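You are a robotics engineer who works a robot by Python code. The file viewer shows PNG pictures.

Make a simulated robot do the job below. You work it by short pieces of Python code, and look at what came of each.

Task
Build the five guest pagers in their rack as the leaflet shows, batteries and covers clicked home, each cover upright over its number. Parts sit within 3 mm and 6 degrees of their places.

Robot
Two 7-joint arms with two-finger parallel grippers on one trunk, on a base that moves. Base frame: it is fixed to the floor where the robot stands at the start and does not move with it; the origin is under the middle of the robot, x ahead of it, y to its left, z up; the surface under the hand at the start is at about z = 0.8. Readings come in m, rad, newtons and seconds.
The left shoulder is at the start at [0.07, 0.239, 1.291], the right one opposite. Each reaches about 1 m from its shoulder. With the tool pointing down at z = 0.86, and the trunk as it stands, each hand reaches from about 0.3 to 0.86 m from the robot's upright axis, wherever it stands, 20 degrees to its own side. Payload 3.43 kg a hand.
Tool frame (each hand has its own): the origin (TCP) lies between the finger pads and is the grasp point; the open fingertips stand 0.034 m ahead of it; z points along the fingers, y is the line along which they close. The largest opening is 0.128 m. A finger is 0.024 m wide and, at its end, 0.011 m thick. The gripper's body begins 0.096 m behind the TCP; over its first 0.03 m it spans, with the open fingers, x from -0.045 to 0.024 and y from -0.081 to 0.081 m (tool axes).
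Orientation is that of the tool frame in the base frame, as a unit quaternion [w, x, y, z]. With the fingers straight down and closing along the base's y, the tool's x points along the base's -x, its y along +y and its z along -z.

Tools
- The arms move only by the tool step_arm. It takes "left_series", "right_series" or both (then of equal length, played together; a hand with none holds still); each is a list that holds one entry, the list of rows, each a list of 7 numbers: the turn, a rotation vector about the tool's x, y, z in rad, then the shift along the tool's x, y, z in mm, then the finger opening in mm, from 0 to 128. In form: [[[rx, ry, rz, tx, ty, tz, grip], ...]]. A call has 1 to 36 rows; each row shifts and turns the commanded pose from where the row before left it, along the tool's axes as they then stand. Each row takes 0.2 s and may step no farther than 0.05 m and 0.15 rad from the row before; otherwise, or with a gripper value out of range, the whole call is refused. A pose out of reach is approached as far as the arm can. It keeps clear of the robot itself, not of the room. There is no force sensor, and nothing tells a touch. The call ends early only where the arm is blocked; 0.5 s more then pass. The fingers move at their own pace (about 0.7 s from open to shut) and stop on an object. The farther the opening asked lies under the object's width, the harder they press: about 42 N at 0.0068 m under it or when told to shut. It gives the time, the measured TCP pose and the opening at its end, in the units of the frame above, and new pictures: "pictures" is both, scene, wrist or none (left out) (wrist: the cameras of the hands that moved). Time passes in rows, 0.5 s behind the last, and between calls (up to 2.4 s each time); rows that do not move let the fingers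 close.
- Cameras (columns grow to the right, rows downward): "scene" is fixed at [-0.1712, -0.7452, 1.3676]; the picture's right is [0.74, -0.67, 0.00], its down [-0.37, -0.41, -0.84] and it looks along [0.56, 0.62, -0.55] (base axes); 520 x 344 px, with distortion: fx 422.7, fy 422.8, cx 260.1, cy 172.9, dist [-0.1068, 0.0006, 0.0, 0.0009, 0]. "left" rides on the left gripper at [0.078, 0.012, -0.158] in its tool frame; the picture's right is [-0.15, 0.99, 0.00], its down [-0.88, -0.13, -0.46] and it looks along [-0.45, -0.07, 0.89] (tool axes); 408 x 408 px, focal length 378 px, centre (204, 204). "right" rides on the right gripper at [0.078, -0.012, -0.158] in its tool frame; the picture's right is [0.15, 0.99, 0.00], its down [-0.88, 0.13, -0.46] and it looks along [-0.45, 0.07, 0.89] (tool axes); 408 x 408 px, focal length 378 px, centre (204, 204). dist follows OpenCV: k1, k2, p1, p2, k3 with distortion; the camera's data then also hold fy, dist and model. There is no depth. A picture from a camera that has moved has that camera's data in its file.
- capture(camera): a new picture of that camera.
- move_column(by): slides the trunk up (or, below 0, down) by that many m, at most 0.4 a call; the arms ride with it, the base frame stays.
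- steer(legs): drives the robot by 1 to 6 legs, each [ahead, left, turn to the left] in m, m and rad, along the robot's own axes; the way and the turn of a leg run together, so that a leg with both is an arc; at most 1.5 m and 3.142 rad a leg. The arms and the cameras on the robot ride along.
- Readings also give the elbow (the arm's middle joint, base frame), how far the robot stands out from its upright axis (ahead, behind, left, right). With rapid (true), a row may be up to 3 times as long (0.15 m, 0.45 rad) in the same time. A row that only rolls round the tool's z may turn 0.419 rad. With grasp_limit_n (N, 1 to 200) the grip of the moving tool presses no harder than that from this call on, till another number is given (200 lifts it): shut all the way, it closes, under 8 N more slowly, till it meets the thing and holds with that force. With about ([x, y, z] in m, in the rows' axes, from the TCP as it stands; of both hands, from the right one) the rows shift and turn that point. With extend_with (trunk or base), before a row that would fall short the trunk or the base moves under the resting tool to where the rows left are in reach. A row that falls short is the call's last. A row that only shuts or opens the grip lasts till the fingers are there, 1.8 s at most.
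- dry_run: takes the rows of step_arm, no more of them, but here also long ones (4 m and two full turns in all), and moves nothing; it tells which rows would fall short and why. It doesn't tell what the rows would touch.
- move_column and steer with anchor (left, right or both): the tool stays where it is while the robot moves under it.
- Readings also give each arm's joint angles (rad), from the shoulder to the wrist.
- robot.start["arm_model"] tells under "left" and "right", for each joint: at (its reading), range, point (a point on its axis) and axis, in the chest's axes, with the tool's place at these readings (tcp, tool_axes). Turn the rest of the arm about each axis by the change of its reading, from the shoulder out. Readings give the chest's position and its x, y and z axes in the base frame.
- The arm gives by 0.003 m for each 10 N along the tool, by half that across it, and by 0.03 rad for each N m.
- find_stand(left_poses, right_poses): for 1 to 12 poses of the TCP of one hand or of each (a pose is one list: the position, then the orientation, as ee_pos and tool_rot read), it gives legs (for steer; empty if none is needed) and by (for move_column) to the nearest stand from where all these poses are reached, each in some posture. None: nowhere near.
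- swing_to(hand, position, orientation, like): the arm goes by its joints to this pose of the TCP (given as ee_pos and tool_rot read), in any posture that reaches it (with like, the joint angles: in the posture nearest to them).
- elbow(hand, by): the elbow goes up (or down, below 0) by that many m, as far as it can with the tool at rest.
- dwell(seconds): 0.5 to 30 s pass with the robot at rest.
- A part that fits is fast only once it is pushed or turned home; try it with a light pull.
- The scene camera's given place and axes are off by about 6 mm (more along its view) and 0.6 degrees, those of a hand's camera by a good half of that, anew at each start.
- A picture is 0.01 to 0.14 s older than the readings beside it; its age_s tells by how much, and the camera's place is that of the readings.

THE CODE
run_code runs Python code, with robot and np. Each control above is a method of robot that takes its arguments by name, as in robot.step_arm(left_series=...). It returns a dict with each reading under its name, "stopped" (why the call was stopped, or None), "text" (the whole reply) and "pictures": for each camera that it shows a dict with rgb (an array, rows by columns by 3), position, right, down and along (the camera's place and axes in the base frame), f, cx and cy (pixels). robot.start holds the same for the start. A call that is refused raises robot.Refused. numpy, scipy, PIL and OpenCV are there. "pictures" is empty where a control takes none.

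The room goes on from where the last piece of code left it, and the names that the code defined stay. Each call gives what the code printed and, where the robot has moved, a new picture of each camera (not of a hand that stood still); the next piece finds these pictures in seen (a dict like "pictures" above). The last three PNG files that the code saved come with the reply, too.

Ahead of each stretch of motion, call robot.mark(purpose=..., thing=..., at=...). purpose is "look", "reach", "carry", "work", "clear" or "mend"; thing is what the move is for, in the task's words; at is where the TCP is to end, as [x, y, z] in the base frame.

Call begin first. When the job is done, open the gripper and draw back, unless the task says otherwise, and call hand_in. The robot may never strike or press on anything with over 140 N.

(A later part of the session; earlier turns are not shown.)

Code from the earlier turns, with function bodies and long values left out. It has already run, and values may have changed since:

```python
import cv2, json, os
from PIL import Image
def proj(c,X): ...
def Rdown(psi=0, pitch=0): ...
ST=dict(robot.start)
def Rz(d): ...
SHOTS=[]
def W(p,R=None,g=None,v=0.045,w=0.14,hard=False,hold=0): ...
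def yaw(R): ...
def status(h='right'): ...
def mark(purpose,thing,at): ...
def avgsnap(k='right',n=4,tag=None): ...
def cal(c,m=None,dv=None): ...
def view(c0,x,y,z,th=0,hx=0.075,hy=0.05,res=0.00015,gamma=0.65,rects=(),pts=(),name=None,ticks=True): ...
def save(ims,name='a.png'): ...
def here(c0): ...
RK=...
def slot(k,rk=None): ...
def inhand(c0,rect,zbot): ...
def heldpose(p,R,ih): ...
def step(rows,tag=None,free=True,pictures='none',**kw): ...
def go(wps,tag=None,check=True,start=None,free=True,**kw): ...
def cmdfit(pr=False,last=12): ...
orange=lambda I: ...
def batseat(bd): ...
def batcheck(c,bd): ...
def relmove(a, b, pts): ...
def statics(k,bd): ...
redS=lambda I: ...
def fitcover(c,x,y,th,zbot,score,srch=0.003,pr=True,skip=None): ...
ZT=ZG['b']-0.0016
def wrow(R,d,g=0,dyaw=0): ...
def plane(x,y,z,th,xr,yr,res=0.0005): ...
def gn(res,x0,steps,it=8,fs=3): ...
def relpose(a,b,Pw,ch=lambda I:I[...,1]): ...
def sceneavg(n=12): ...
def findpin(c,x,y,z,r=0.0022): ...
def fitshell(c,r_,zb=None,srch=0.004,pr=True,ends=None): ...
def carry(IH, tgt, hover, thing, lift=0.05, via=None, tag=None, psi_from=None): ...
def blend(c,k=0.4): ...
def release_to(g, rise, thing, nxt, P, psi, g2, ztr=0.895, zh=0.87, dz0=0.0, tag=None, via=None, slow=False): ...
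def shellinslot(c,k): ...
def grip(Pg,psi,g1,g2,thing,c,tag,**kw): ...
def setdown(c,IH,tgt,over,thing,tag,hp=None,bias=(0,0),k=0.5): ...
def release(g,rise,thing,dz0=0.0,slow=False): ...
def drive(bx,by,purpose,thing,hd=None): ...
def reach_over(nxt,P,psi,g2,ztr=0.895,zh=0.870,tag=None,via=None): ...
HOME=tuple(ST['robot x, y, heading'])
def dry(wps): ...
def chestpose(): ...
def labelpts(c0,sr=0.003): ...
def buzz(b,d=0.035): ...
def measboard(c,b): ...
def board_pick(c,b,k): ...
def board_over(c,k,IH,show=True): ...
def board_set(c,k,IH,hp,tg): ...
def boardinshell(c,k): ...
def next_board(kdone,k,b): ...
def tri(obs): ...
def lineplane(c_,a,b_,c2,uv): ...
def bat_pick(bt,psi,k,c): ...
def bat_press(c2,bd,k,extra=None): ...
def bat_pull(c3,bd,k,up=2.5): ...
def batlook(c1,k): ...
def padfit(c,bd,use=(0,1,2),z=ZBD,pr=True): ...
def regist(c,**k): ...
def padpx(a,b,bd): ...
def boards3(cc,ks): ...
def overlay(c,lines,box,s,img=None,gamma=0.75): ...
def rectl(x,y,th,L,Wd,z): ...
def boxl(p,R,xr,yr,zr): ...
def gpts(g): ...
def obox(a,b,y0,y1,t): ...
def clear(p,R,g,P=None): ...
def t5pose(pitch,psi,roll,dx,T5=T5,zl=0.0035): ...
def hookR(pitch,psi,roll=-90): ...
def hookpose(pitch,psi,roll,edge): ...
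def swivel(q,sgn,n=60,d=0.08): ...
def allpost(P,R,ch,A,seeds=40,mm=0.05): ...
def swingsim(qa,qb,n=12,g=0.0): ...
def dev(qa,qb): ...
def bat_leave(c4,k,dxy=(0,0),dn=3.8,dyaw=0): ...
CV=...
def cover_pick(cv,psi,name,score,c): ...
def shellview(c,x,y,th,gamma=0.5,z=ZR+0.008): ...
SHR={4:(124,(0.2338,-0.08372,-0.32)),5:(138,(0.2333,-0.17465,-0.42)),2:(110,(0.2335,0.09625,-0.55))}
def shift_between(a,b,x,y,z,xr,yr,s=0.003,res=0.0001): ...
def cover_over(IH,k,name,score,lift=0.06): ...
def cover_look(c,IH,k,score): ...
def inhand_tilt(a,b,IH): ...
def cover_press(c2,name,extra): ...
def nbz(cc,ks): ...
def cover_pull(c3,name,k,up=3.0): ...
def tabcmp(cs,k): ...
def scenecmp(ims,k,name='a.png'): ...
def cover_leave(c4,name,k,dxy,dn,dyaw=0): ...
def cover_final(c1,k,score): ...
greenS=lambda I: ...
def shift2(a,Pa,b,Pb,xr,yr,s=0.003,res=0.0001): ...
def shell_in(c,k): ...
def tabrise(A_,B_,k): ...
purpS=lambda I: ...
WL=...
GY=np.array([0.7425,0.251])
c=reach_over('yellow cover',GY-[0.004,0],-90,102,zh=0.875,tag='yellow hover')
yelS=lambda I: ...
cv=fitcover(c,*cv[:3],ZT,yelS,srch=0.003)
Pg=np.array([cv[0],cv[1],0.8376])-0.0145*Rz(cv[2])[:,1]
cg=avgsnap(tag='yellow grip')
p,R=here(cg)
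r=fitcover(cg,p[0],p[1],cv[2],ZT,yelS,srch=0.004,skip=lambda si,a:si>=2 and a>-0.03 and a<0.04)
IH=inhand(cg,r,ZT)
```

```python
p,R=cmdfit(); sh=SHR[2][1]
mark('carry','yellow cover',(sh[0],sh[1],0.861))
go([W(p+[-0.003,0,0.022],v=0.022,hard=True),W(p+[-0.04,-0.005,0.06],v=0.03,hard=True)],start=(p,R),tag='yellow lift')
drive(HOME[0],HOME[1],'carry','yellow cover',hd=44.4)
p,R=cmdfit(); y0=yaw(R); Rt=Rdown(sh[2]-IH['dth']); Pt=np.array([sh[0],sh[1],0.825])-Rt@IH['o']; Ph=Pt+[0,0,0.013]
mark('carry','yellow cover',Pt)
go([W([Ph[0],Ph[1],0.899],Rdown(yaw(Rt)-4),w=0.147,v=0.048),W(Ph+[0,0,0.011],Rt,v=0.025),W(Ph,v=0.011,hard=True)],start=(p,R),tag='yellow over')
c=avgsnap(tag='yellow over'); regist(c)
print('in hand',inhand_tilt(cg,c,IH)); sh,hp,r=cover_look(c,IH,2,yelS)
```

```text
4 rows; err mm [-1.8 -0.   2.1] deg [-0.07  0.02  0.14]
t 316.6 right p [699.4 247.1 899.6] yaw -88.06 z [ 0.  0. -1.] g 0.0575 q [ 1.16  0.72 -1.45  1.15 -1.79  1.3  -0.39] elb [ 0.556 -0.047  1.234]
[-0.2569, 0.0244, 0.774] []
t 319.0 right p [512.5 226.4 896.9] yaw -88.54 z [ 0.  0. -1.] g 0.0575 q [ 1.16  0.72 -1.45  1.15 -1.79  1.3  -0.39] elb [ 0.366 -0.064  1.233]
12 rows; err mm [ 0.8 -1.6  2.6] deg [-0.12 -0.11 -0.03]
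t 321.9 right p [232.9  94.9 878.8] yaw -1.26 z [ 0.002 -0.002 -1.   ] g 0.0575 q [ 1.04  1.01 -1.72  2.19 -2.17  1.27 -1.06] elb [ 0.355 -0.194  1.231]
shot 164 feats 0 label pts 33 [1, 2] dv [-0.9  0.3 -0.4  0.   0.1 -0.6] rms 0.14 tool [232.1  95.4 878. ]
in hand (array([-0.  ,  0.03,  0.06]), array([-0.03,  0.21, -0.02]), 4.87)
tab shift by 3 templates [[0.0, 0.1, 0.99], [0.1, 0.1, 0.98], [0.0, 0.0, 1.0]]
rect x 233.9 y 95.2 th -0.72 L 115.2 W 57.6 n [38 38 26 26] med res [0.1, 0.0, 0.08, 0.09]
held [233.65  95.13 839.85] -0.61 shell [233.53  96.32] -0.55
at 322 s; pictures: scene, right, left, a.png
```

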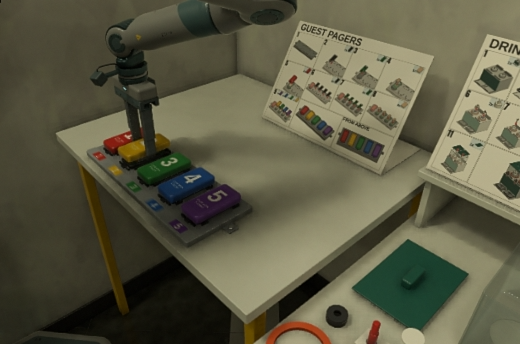

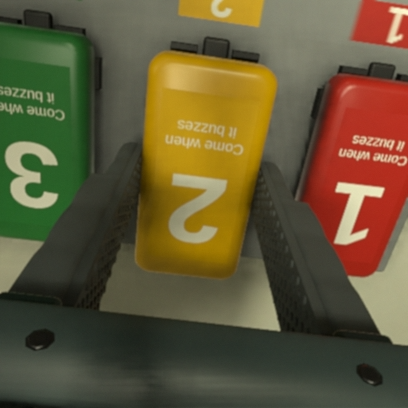

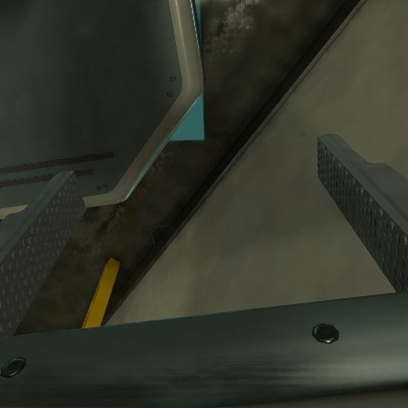

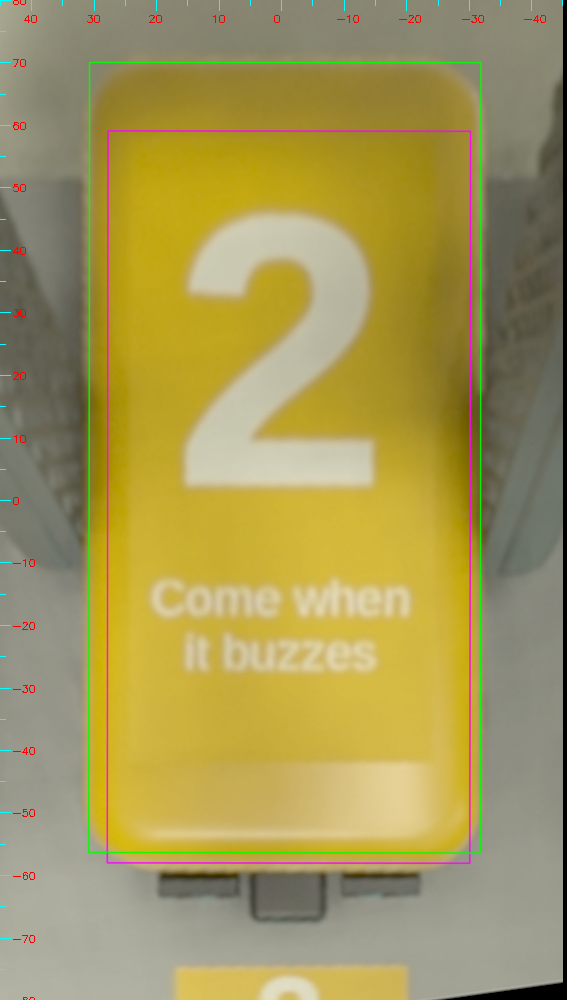

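```python
def textpatch(cc,hp_,chn):
    uv=proj(cal(cc),plane(hp_[0],hp_[1],hp_[2]+0.0184,hp_[3],(-0.038,-0.012),(-0.024,0.024),0.0001)).astype(np.float32)
    return cv2.remap(chn(cc['rgb'].astype(np.float32)),uv[...,0],uv[...,1],cv2.INTER_CUBIC)
lum=lambda I:I@np.array([0.3,0.59,0.11],np.float32)
Y=textpatch(c,hp,lum)
for n,h_ in((148,(0.23156,0.00694,0.83886,-0.21)),(155,(0.23263,-0.17471,0.83872,-0.54)),(141,(0.23369,-0.08237,0.83964,-0.39))):
    T=textpatch(SHOTS[n],h_,lum); o=[]
    for j0,j1 in((30,450),(30,220),(260,450)):
        m=cv2.matchTemplate(Y[:,j0-25:j1+25],T[25:-25,j0:j1],cv2.TM_CCOEFF_NORMED); i,j=np.unravel_index(m.argmax(),m.shape); o.append(((i-25)/10,(j-25)/10,round(float(m.max()),2)))
    print(n,np.array(o).tolist())
```

```text
148 [[0.1, 0.3, 0.77], [0.1, 0.3, 0.94], [0.1, 0.2, 0.95]]
155 [[-0.4, 0.3, 0.85], [-0.4, 0.3, 0.97], [-0.4, 0.3, 0.92]]
141 [[-0.1, 0.2, 0.74], [-0.1, 0.2, 0.95], [-0.1, 0.2, 0.92]]
at 322 s; pictures: none, as the robot has not moved
```

```python
ch_=c; IH['o']=IH['o']+[0,0.0002,0]
c2=setdown(c,IH,(sh[0],sh[1],0.825,sh[2]),0.002,'yellow cover','yellow down',k=0.6)
print('in hand',inhand_tilt(ch_,c2,IH)); sh2,hp2,r2=cover_look(c2,IH,2,yelS)
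```

```text
seen off [ 0.13 -0.99 16.85] move [ -0.31   0.95 -16.76] 0.06
6 rows; err mm [-0.1  0.4  2.6] deg [ 0.11 -0.46 -0.03]
t 323.3 right p [231.9  96.8 863.8] yaw -1.26 z [ 0.008  0.002 -1.   ] g 0.0575 q [ 1.01  1.   -1.73  2.16 -2.21  1.26 -1.05] elb [ 0.353 -0.194  1.222]
shot 165 feats 0 label pts 33 [1, 2] dv [-0.9 -0.1 -0.2  0.   0.1 -0.7] rms 0.13 tool [231.   97.1 864.1]
now off [-0.78  0.75  0.93] -0.1 cmd z below reading 2.7
in hand (array([ 0.06,  0.  , -0.1 ]), array([-0.08, -0.09, -0.02]), 0.65)
tab shift by 3 templates [[0.1, 0.5, 0.98], [0.2, 0.4, 0.98], [0.0, 0.3, 0.99]]
rect x 232.6 y 96.5 th -0.85 L 116.5 W 58.4 n [39 39 27 27] med res [0.1, 0.02, 0.09, 0.38]
held [232.75  97.07 825.93] -0.65 shell [233.6   96.65] -0.55
at 323 s; pictures: scene, right, a.png
```

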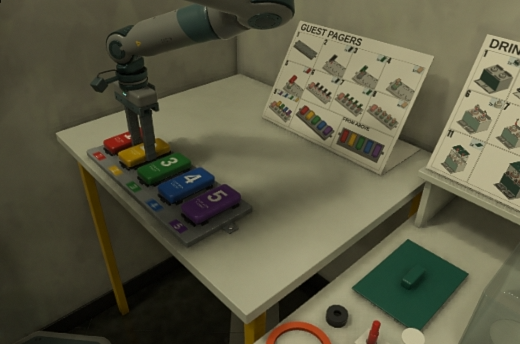

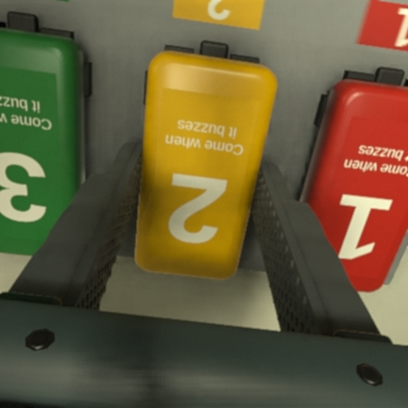

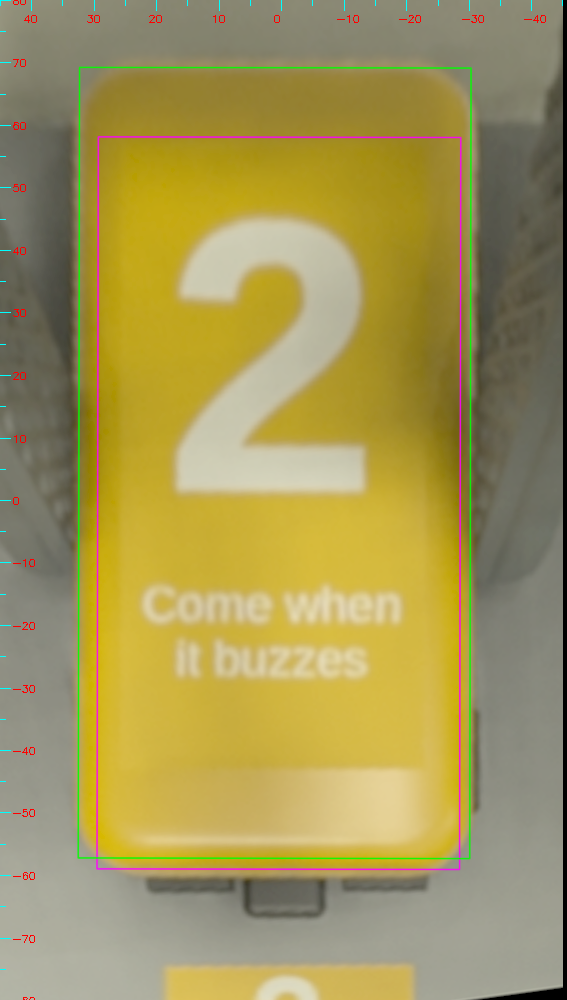

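```python
pc,Rc=cmdfit(); mark('mend','yellow cover',pc+[0.0007,-0.0003,0])
step([wrow(Rc,[0,0,3.6]),wrow(Rc,[0.7,-0.3,0])],'yellow ease',True)
c2b=avgsnap(tag='yellow ease'); regist(c2b); status()
print('in hand',inhand_tilt(ch_,c2b,IH)); sh2,hp2,r2=cover_look(c2b,IH,2,yelS)
```

```text
shot 166 feats 0 label pts 30 [1, 2] dv [-1.2  0.   0.2  0.2  0.4 -1. ] rms 0.15 tool [232.6  96.  863.7]
t 324.2 right p [234.   95.8 863. ] yaw -1.15 z [-0.002 -0.002 -1.   ] g 0.0575 q [ 1.02  1.   -1.72  2.15 -2.19  1.25 -1.07] elb [ 0.355 -0.193  1.227]
in hand (array([ 0.02,  0.  , -0.06]), array([-0.13, -0.09, -0.03]), 0.49)
tab shift by 3 templates [[0.2, 0.5, 0.98], [0.4, 0.5, 0.98], [0.2, 0.4, 0.99]]
rect x 234.1 y 96.0 th -0.41 L 115.1 W 57.8 n [38 38 26 26] med res [0.09, 0.1, 0.09, 0.08]
held [233.9   95.92 825.53] -0.6 shell [233.77  96.72] -0.55
at 324 s; pictures: scene, a.png
```

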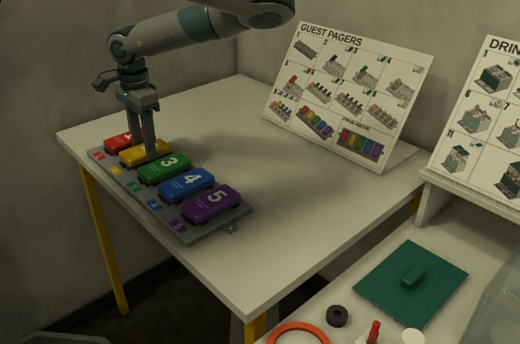

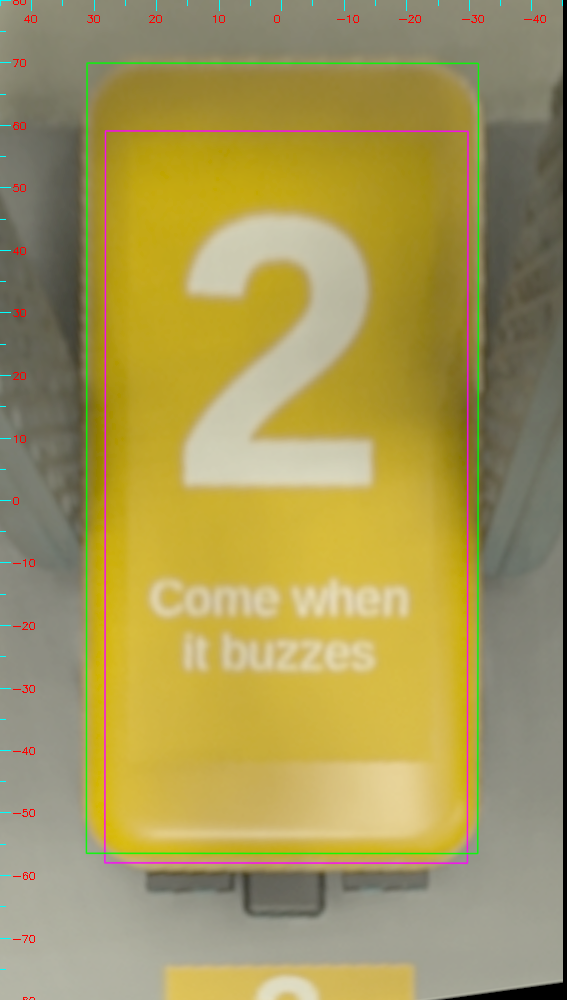

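```python
pc,Rc=cmdfit(); mark('mend','yellow cover',pc+[0,0.0005,-0.003])
step([wrow(Rc,[0,0.5,0.3]),wrow(Rc,[0,0,-1.7]),wrow(Rc,[0,0,-1.7])],'yellow down2',False)
c2=avgsnap(tag='yellow down2'); regist(c2); status(); print('cmd below',round((ST['right_ee_pos'][2]-cmdfit()[0][2])*1000,1))
print('in hand',inhand_tilt(ch_,c2,IH)); sh2,hp2,r2=cover_look(c2,IH,2,yelS)
```

```text
shot 167 feats 0 label pts 33 [1, 2] dv [-0.1 -0.3  0.2  0.1  0.1 -0.2] rms 0.12 tool [231.9  96.5 860.8]
t 325.2 right p [231.6  96.9 860.6] yaw -1.38 z [-0.002 -0.002 -1.   ] g 0.0575 q [ 1.01  1.   -1.73  2.15 -2.19  1.24 -1.06] elb [ 0.355 -0.194  1.222]
cmd below -0.3
in hand (array([ 0.04,  0.  , -0.1 ]), array([-0.04, -0.12, -0.03]), 0.52)
tab shift by 3 templates [[0.2, 0.5, 0.99], [0.3, 0.5, 0.98], [0.1, 0.4, 1.0]]
rect x 233.4 y 95.9 th -1.02 L 115.1 W 58.4 n [39 39 26 26] med res [0.09, 0.01, 0.09, 0.42]
held [233.2   96.42 822.56] -0.7 shell [233.7   96.72] -0.55
at 325 s; pictures: scene, a.png
```

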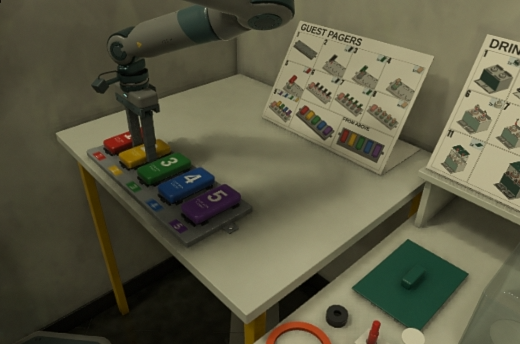

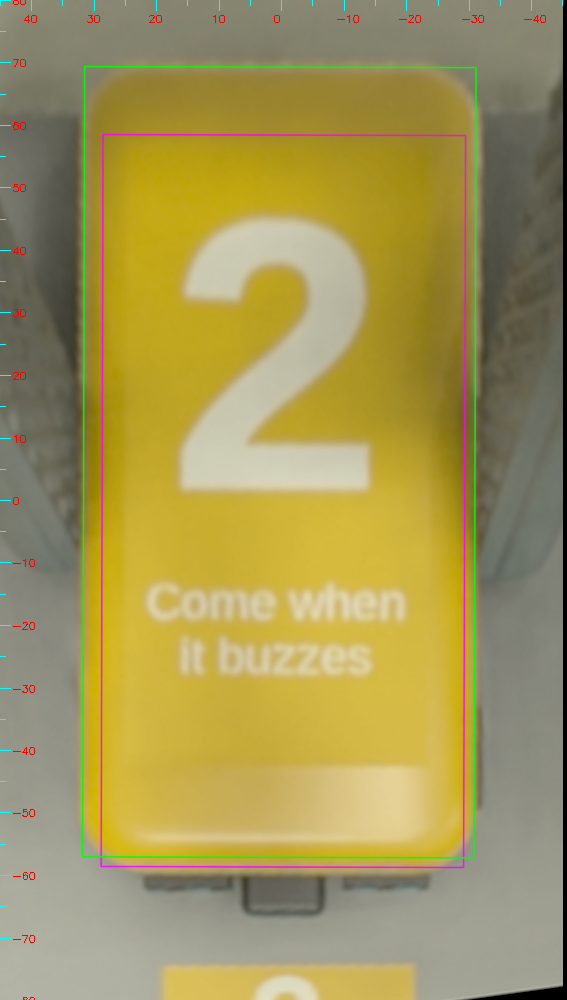

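```python
c3=cover_press(c2,'yellow',13.8)
print('in hand',inhand_tilt(c2,c3,IH)); shell_in(c3,2); print((np.array(heldpose(*here(c3),IH)[:3])*1000).round(2))
sc_dn=sceneavg(16)
c4=cover_pull(c3,'yellow',2,up=3.6)
print('in hand',inhand_tilt(c3,c4,IH)); s4=shell_in(c4,2); print(np.array(s4[:2])*1000,slot(2)*1000,(np.array(heldpose(*here(c4),IH))*1000).round(2))
sc_up=sceneavg(16); scenecmp([sc_dn,sc_up],2,'b.png'); u,v=tabcmp([c3,c4],2); tabrise(sc_dn,sc_up,2)
```

```text
shot 168 feats 0 label pts 31 [1, 2] dv [-1.4  0.1  0.3  0.3  0.4 -0.7] rms 0.14 tool [231.8  96.6 860. ]
reading [233.1  96.3 858.9] cmd below 11.8
in hand (array([ 0.02, -0.02,  0.35]), array([-0.02,  0.38, -0.16]), 0.87)
tab shift by 3 templates [[0.0, 0.6, 0.98], [0.1, 0.6, 0.98], [-0.1, 0.5, 0.99]]
[233.32  96.64 821.84]
shot 169 feats 0 label pts 34 [1, 2] dv [ 0.2 -0.1  0.2  0.2  0.1 -0.9] rms 0.14 tool [231.7  96.6 862.5]
reading [231.1  95.8 861.9]
in hand (array([0.01, 0.  , 0.4 ]), array([ 0.05,  0.14, -0.06]), 0.84)
tab shift by 3 templates [[-0.6, 1.1, 0.99], [-0.5, 1.0, 0.98], [-0.6, 0.9, 0.99]]
[232.933  97.25 ] [233.058  96.396 816.74 ] [ 232.97   96.55  824.25 -668.83]
rise mm [('tab', np.float64(2.74), 3.7), ('label', np.float64(0.02), 0.6), ('cover', np.float64(2.79), 2.6), ('side', np.float64(0.8), 4.9)]
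at 327 s; pictures: scene, b.png, a.png
```

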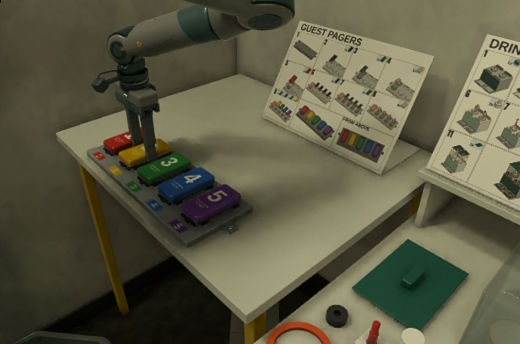

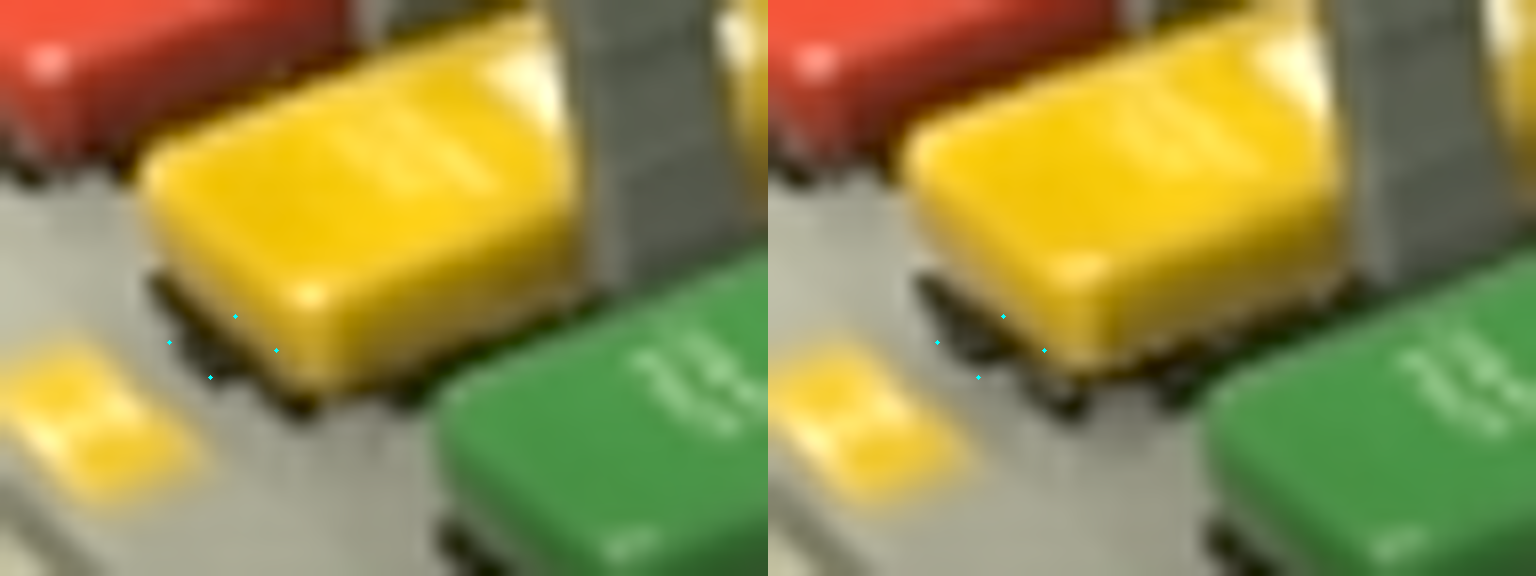

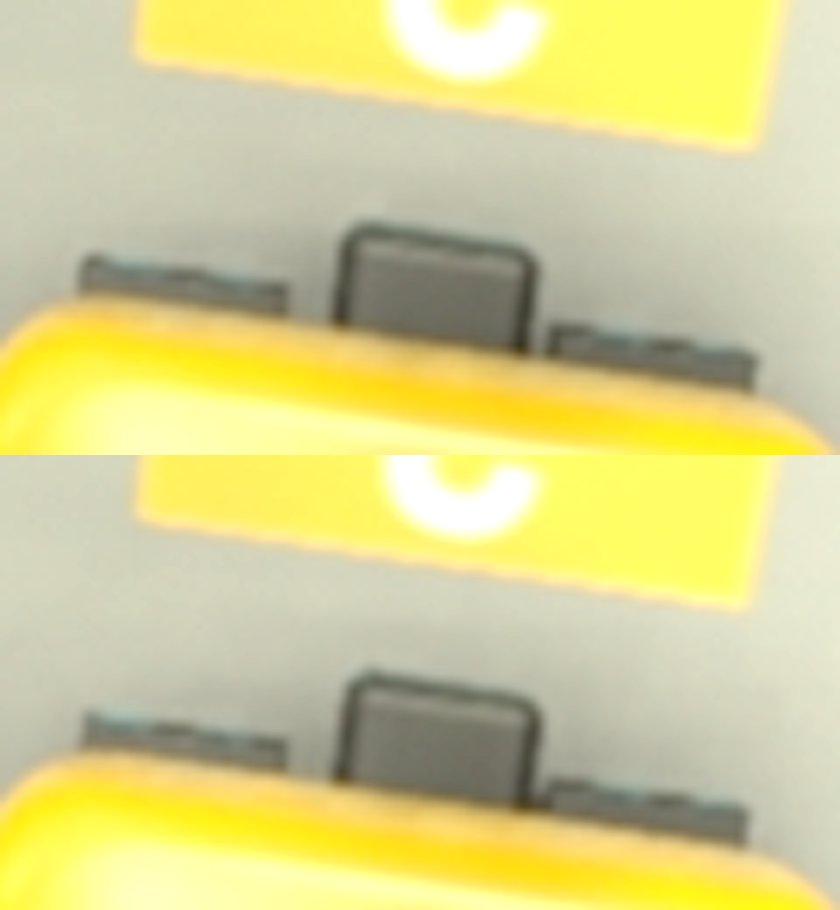

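```python
c1=cover_leave(c4,'yellow',2,(0.0,-0.4),4.2,dyaw=0.4); r=cover_final(c1,2,yelS)
S=slot(1); r1=fitcover(c1,S[0],S[1],RK['th'],0.8216,redS,srch=0.003); print('red off slot',((r1[:2]-S[:2])*1000).round(2),r1[2])
tabrise(sc_dn,sceneavg(16),2)
print(dry([((0.30,0.06,0.93),0),((0.42,-0.05,1.02),0)])[:300])
```

```text
6 rows; err mm [-1.9 -1.5  0.2] deg [ 0.08  0.02 -0.07]
t 329.2 right p [231.4  94.6 892.5] yaw -0.80 z [-0.002  0.    -1.   ] g 0.0757 q [ 1.06  1.02 -1.72  2.21 -2.15  1.28 -1.06] elb [ 0.359 -0.193  1.242]
shot 170 feats 0 label pts 38 [1, 2] dv [-0.2  0.3  0.   0.4  0.1 -0.6] rms 0.23 tool [231.7  95.2 892.6]
rect x 233.4 y 95.9 th -0.75 L 118.6 W 58.0 n [38 38 99 99] med res [0.11, 0.09, 0.11, 0.38]
cover off slot [ 0.34 -0.5 ] -0.64
tab shift by 3 templates [[0.5, -0.1, 0.99], [0.7, -0.1, 0.99], [0.5, -0.2, 0.99]]
shell off slot [ 1.01 -0.28]
rect x 232.7 y 187.6 th 0.09 L 116.5 W 55.9 n [ 0 36 57 46] med res [None, 0.09, 0.01, 0.2]
red off slot [-0.52  1.2 ] 0.09037083249009552
rise mm [('tab', np.float64(0.17), 4.4), ('label', np.float64(0.06), 1.0), ('cover', np.float64(0.4), 3.4), ('side', np.float64(0.21), 4.7)]
every row is in reach
at 329 s; pictures: scene, right, a.png
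```

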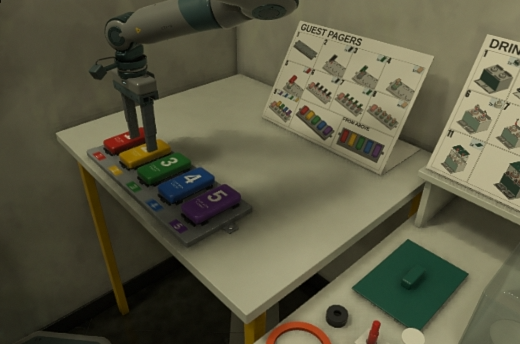

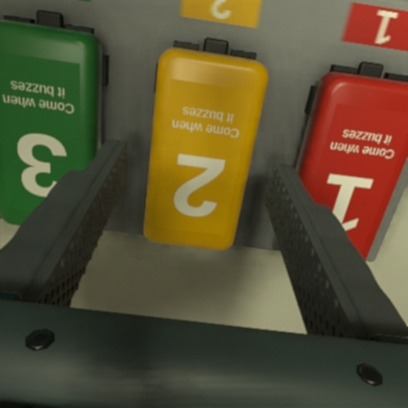

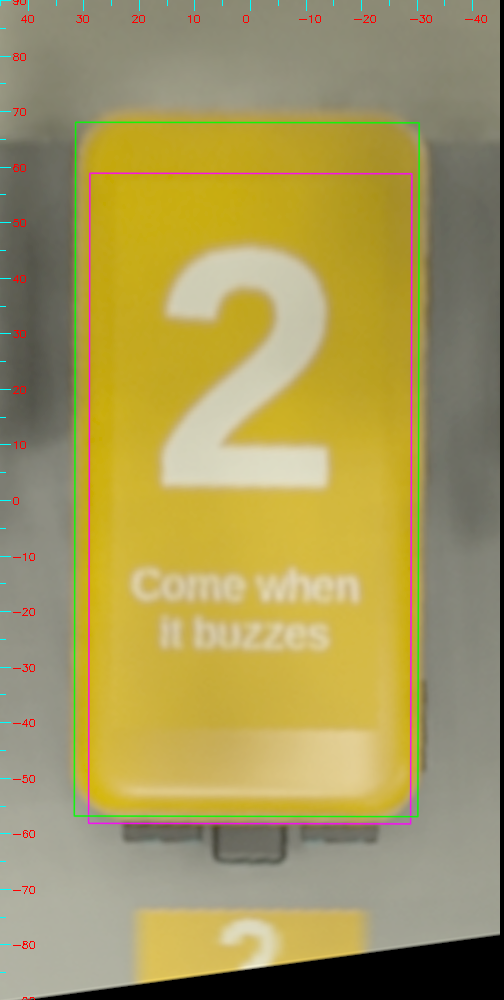

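```python
p,R=cmdfit(); PF=np.array([0.37,0.05,1.0]); mark('clear','pagers',PF)
go([W(p+[0.02,-0.005,0.03],g=80,v=0.04),W(PF,Rdown(0),80,v=0.045,hard=True)],start=(p,R),tag='end')
sc_=sceneavg(16); c=avgsnap(tag='end')
L=[(rectl(*slot(k)[:2],RK['th'],0.1165,0.0577,0.8375),(0,255,255)) for k in range(1,6)]
Image.fromarray(np.vstack([overlay(SHOTS[8],L,(80,115,260,250),5,img=sc_),overlay(SHOTS[8],[],(80,115,260,250),5,img=sc_)])).save('a.png')
s0=robot.start['pictures']['scene']['rgb']
Image.fromarray(np.vstack([cv2.resize(np.array(s0,np.uint8),None,fx=2,fy=2),cv2.resize(np.clip(sc_,0,255).astype(np.uint8),None,fx=2,fy=2)])).save('b.png')
```

```text
5 rows; err mm [ 0.3  0.6 -0.1] deg [ 0.23  0.34 -0.11]
t 330.8 right p [370.3  50.6 999.9] yaw -0.11 z [-0.006  0.004 -1.   ] g 0.0797 q [ 1.26  1.26 -1.58  2.06 -1.79  1.35 -1.54] elb [ 0.346 -0.277  1.319]
at 331 s; pictures: scene, right, a.png, b.png
```

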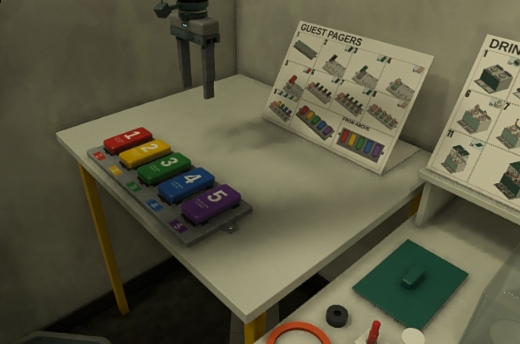

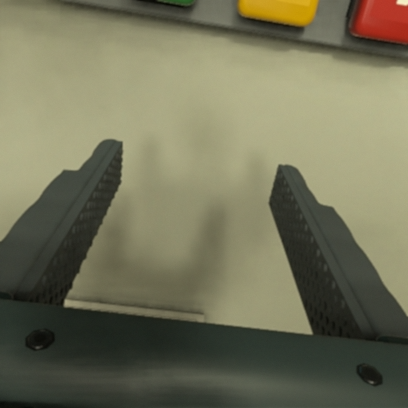

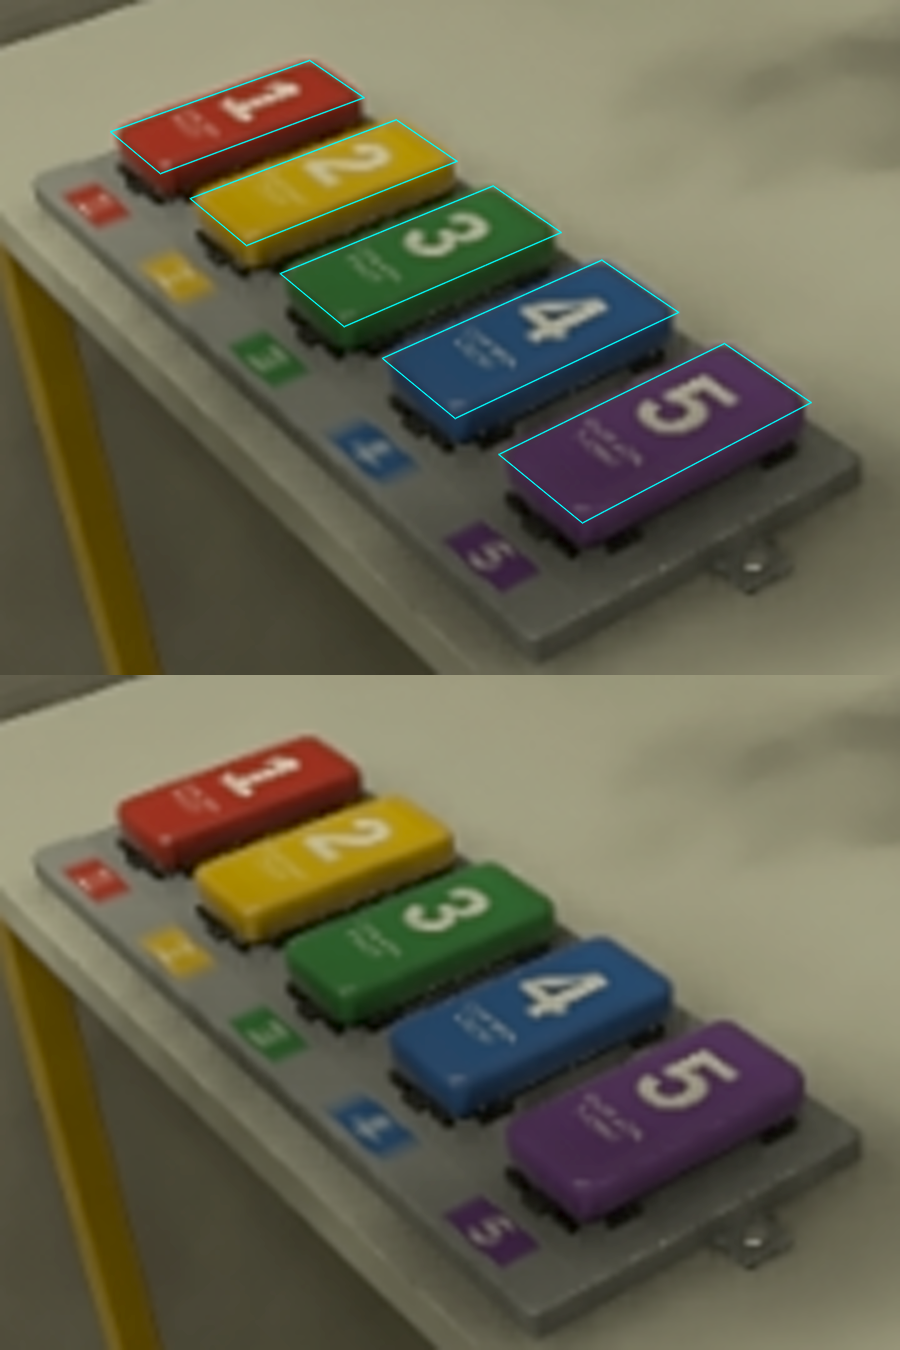

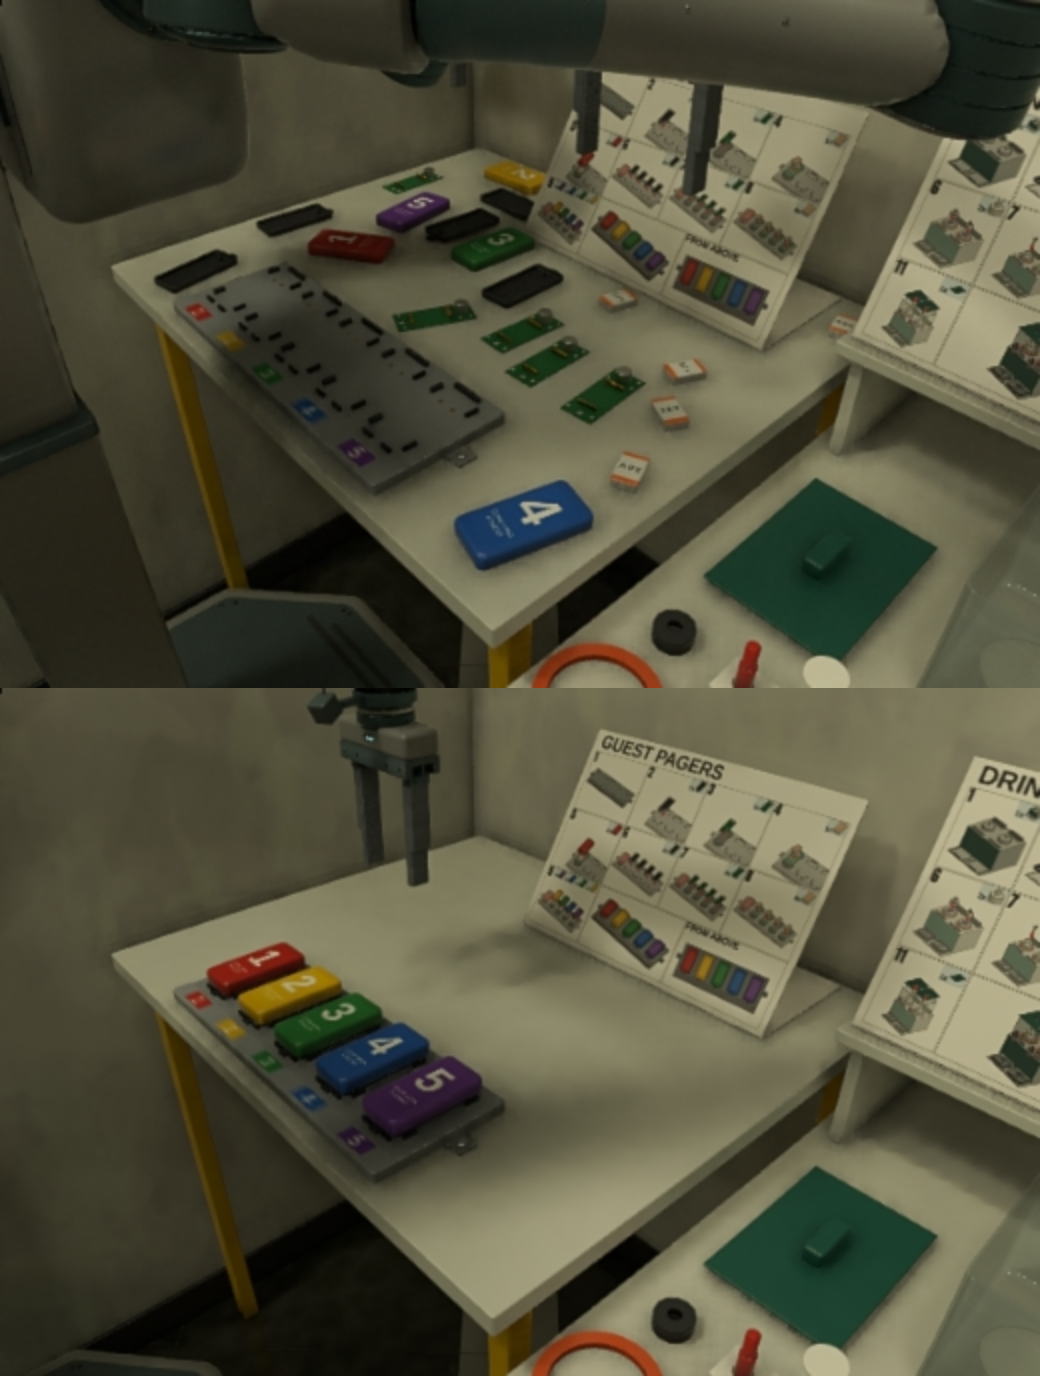

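Request:
hand_in()

```text
Handed in.
```

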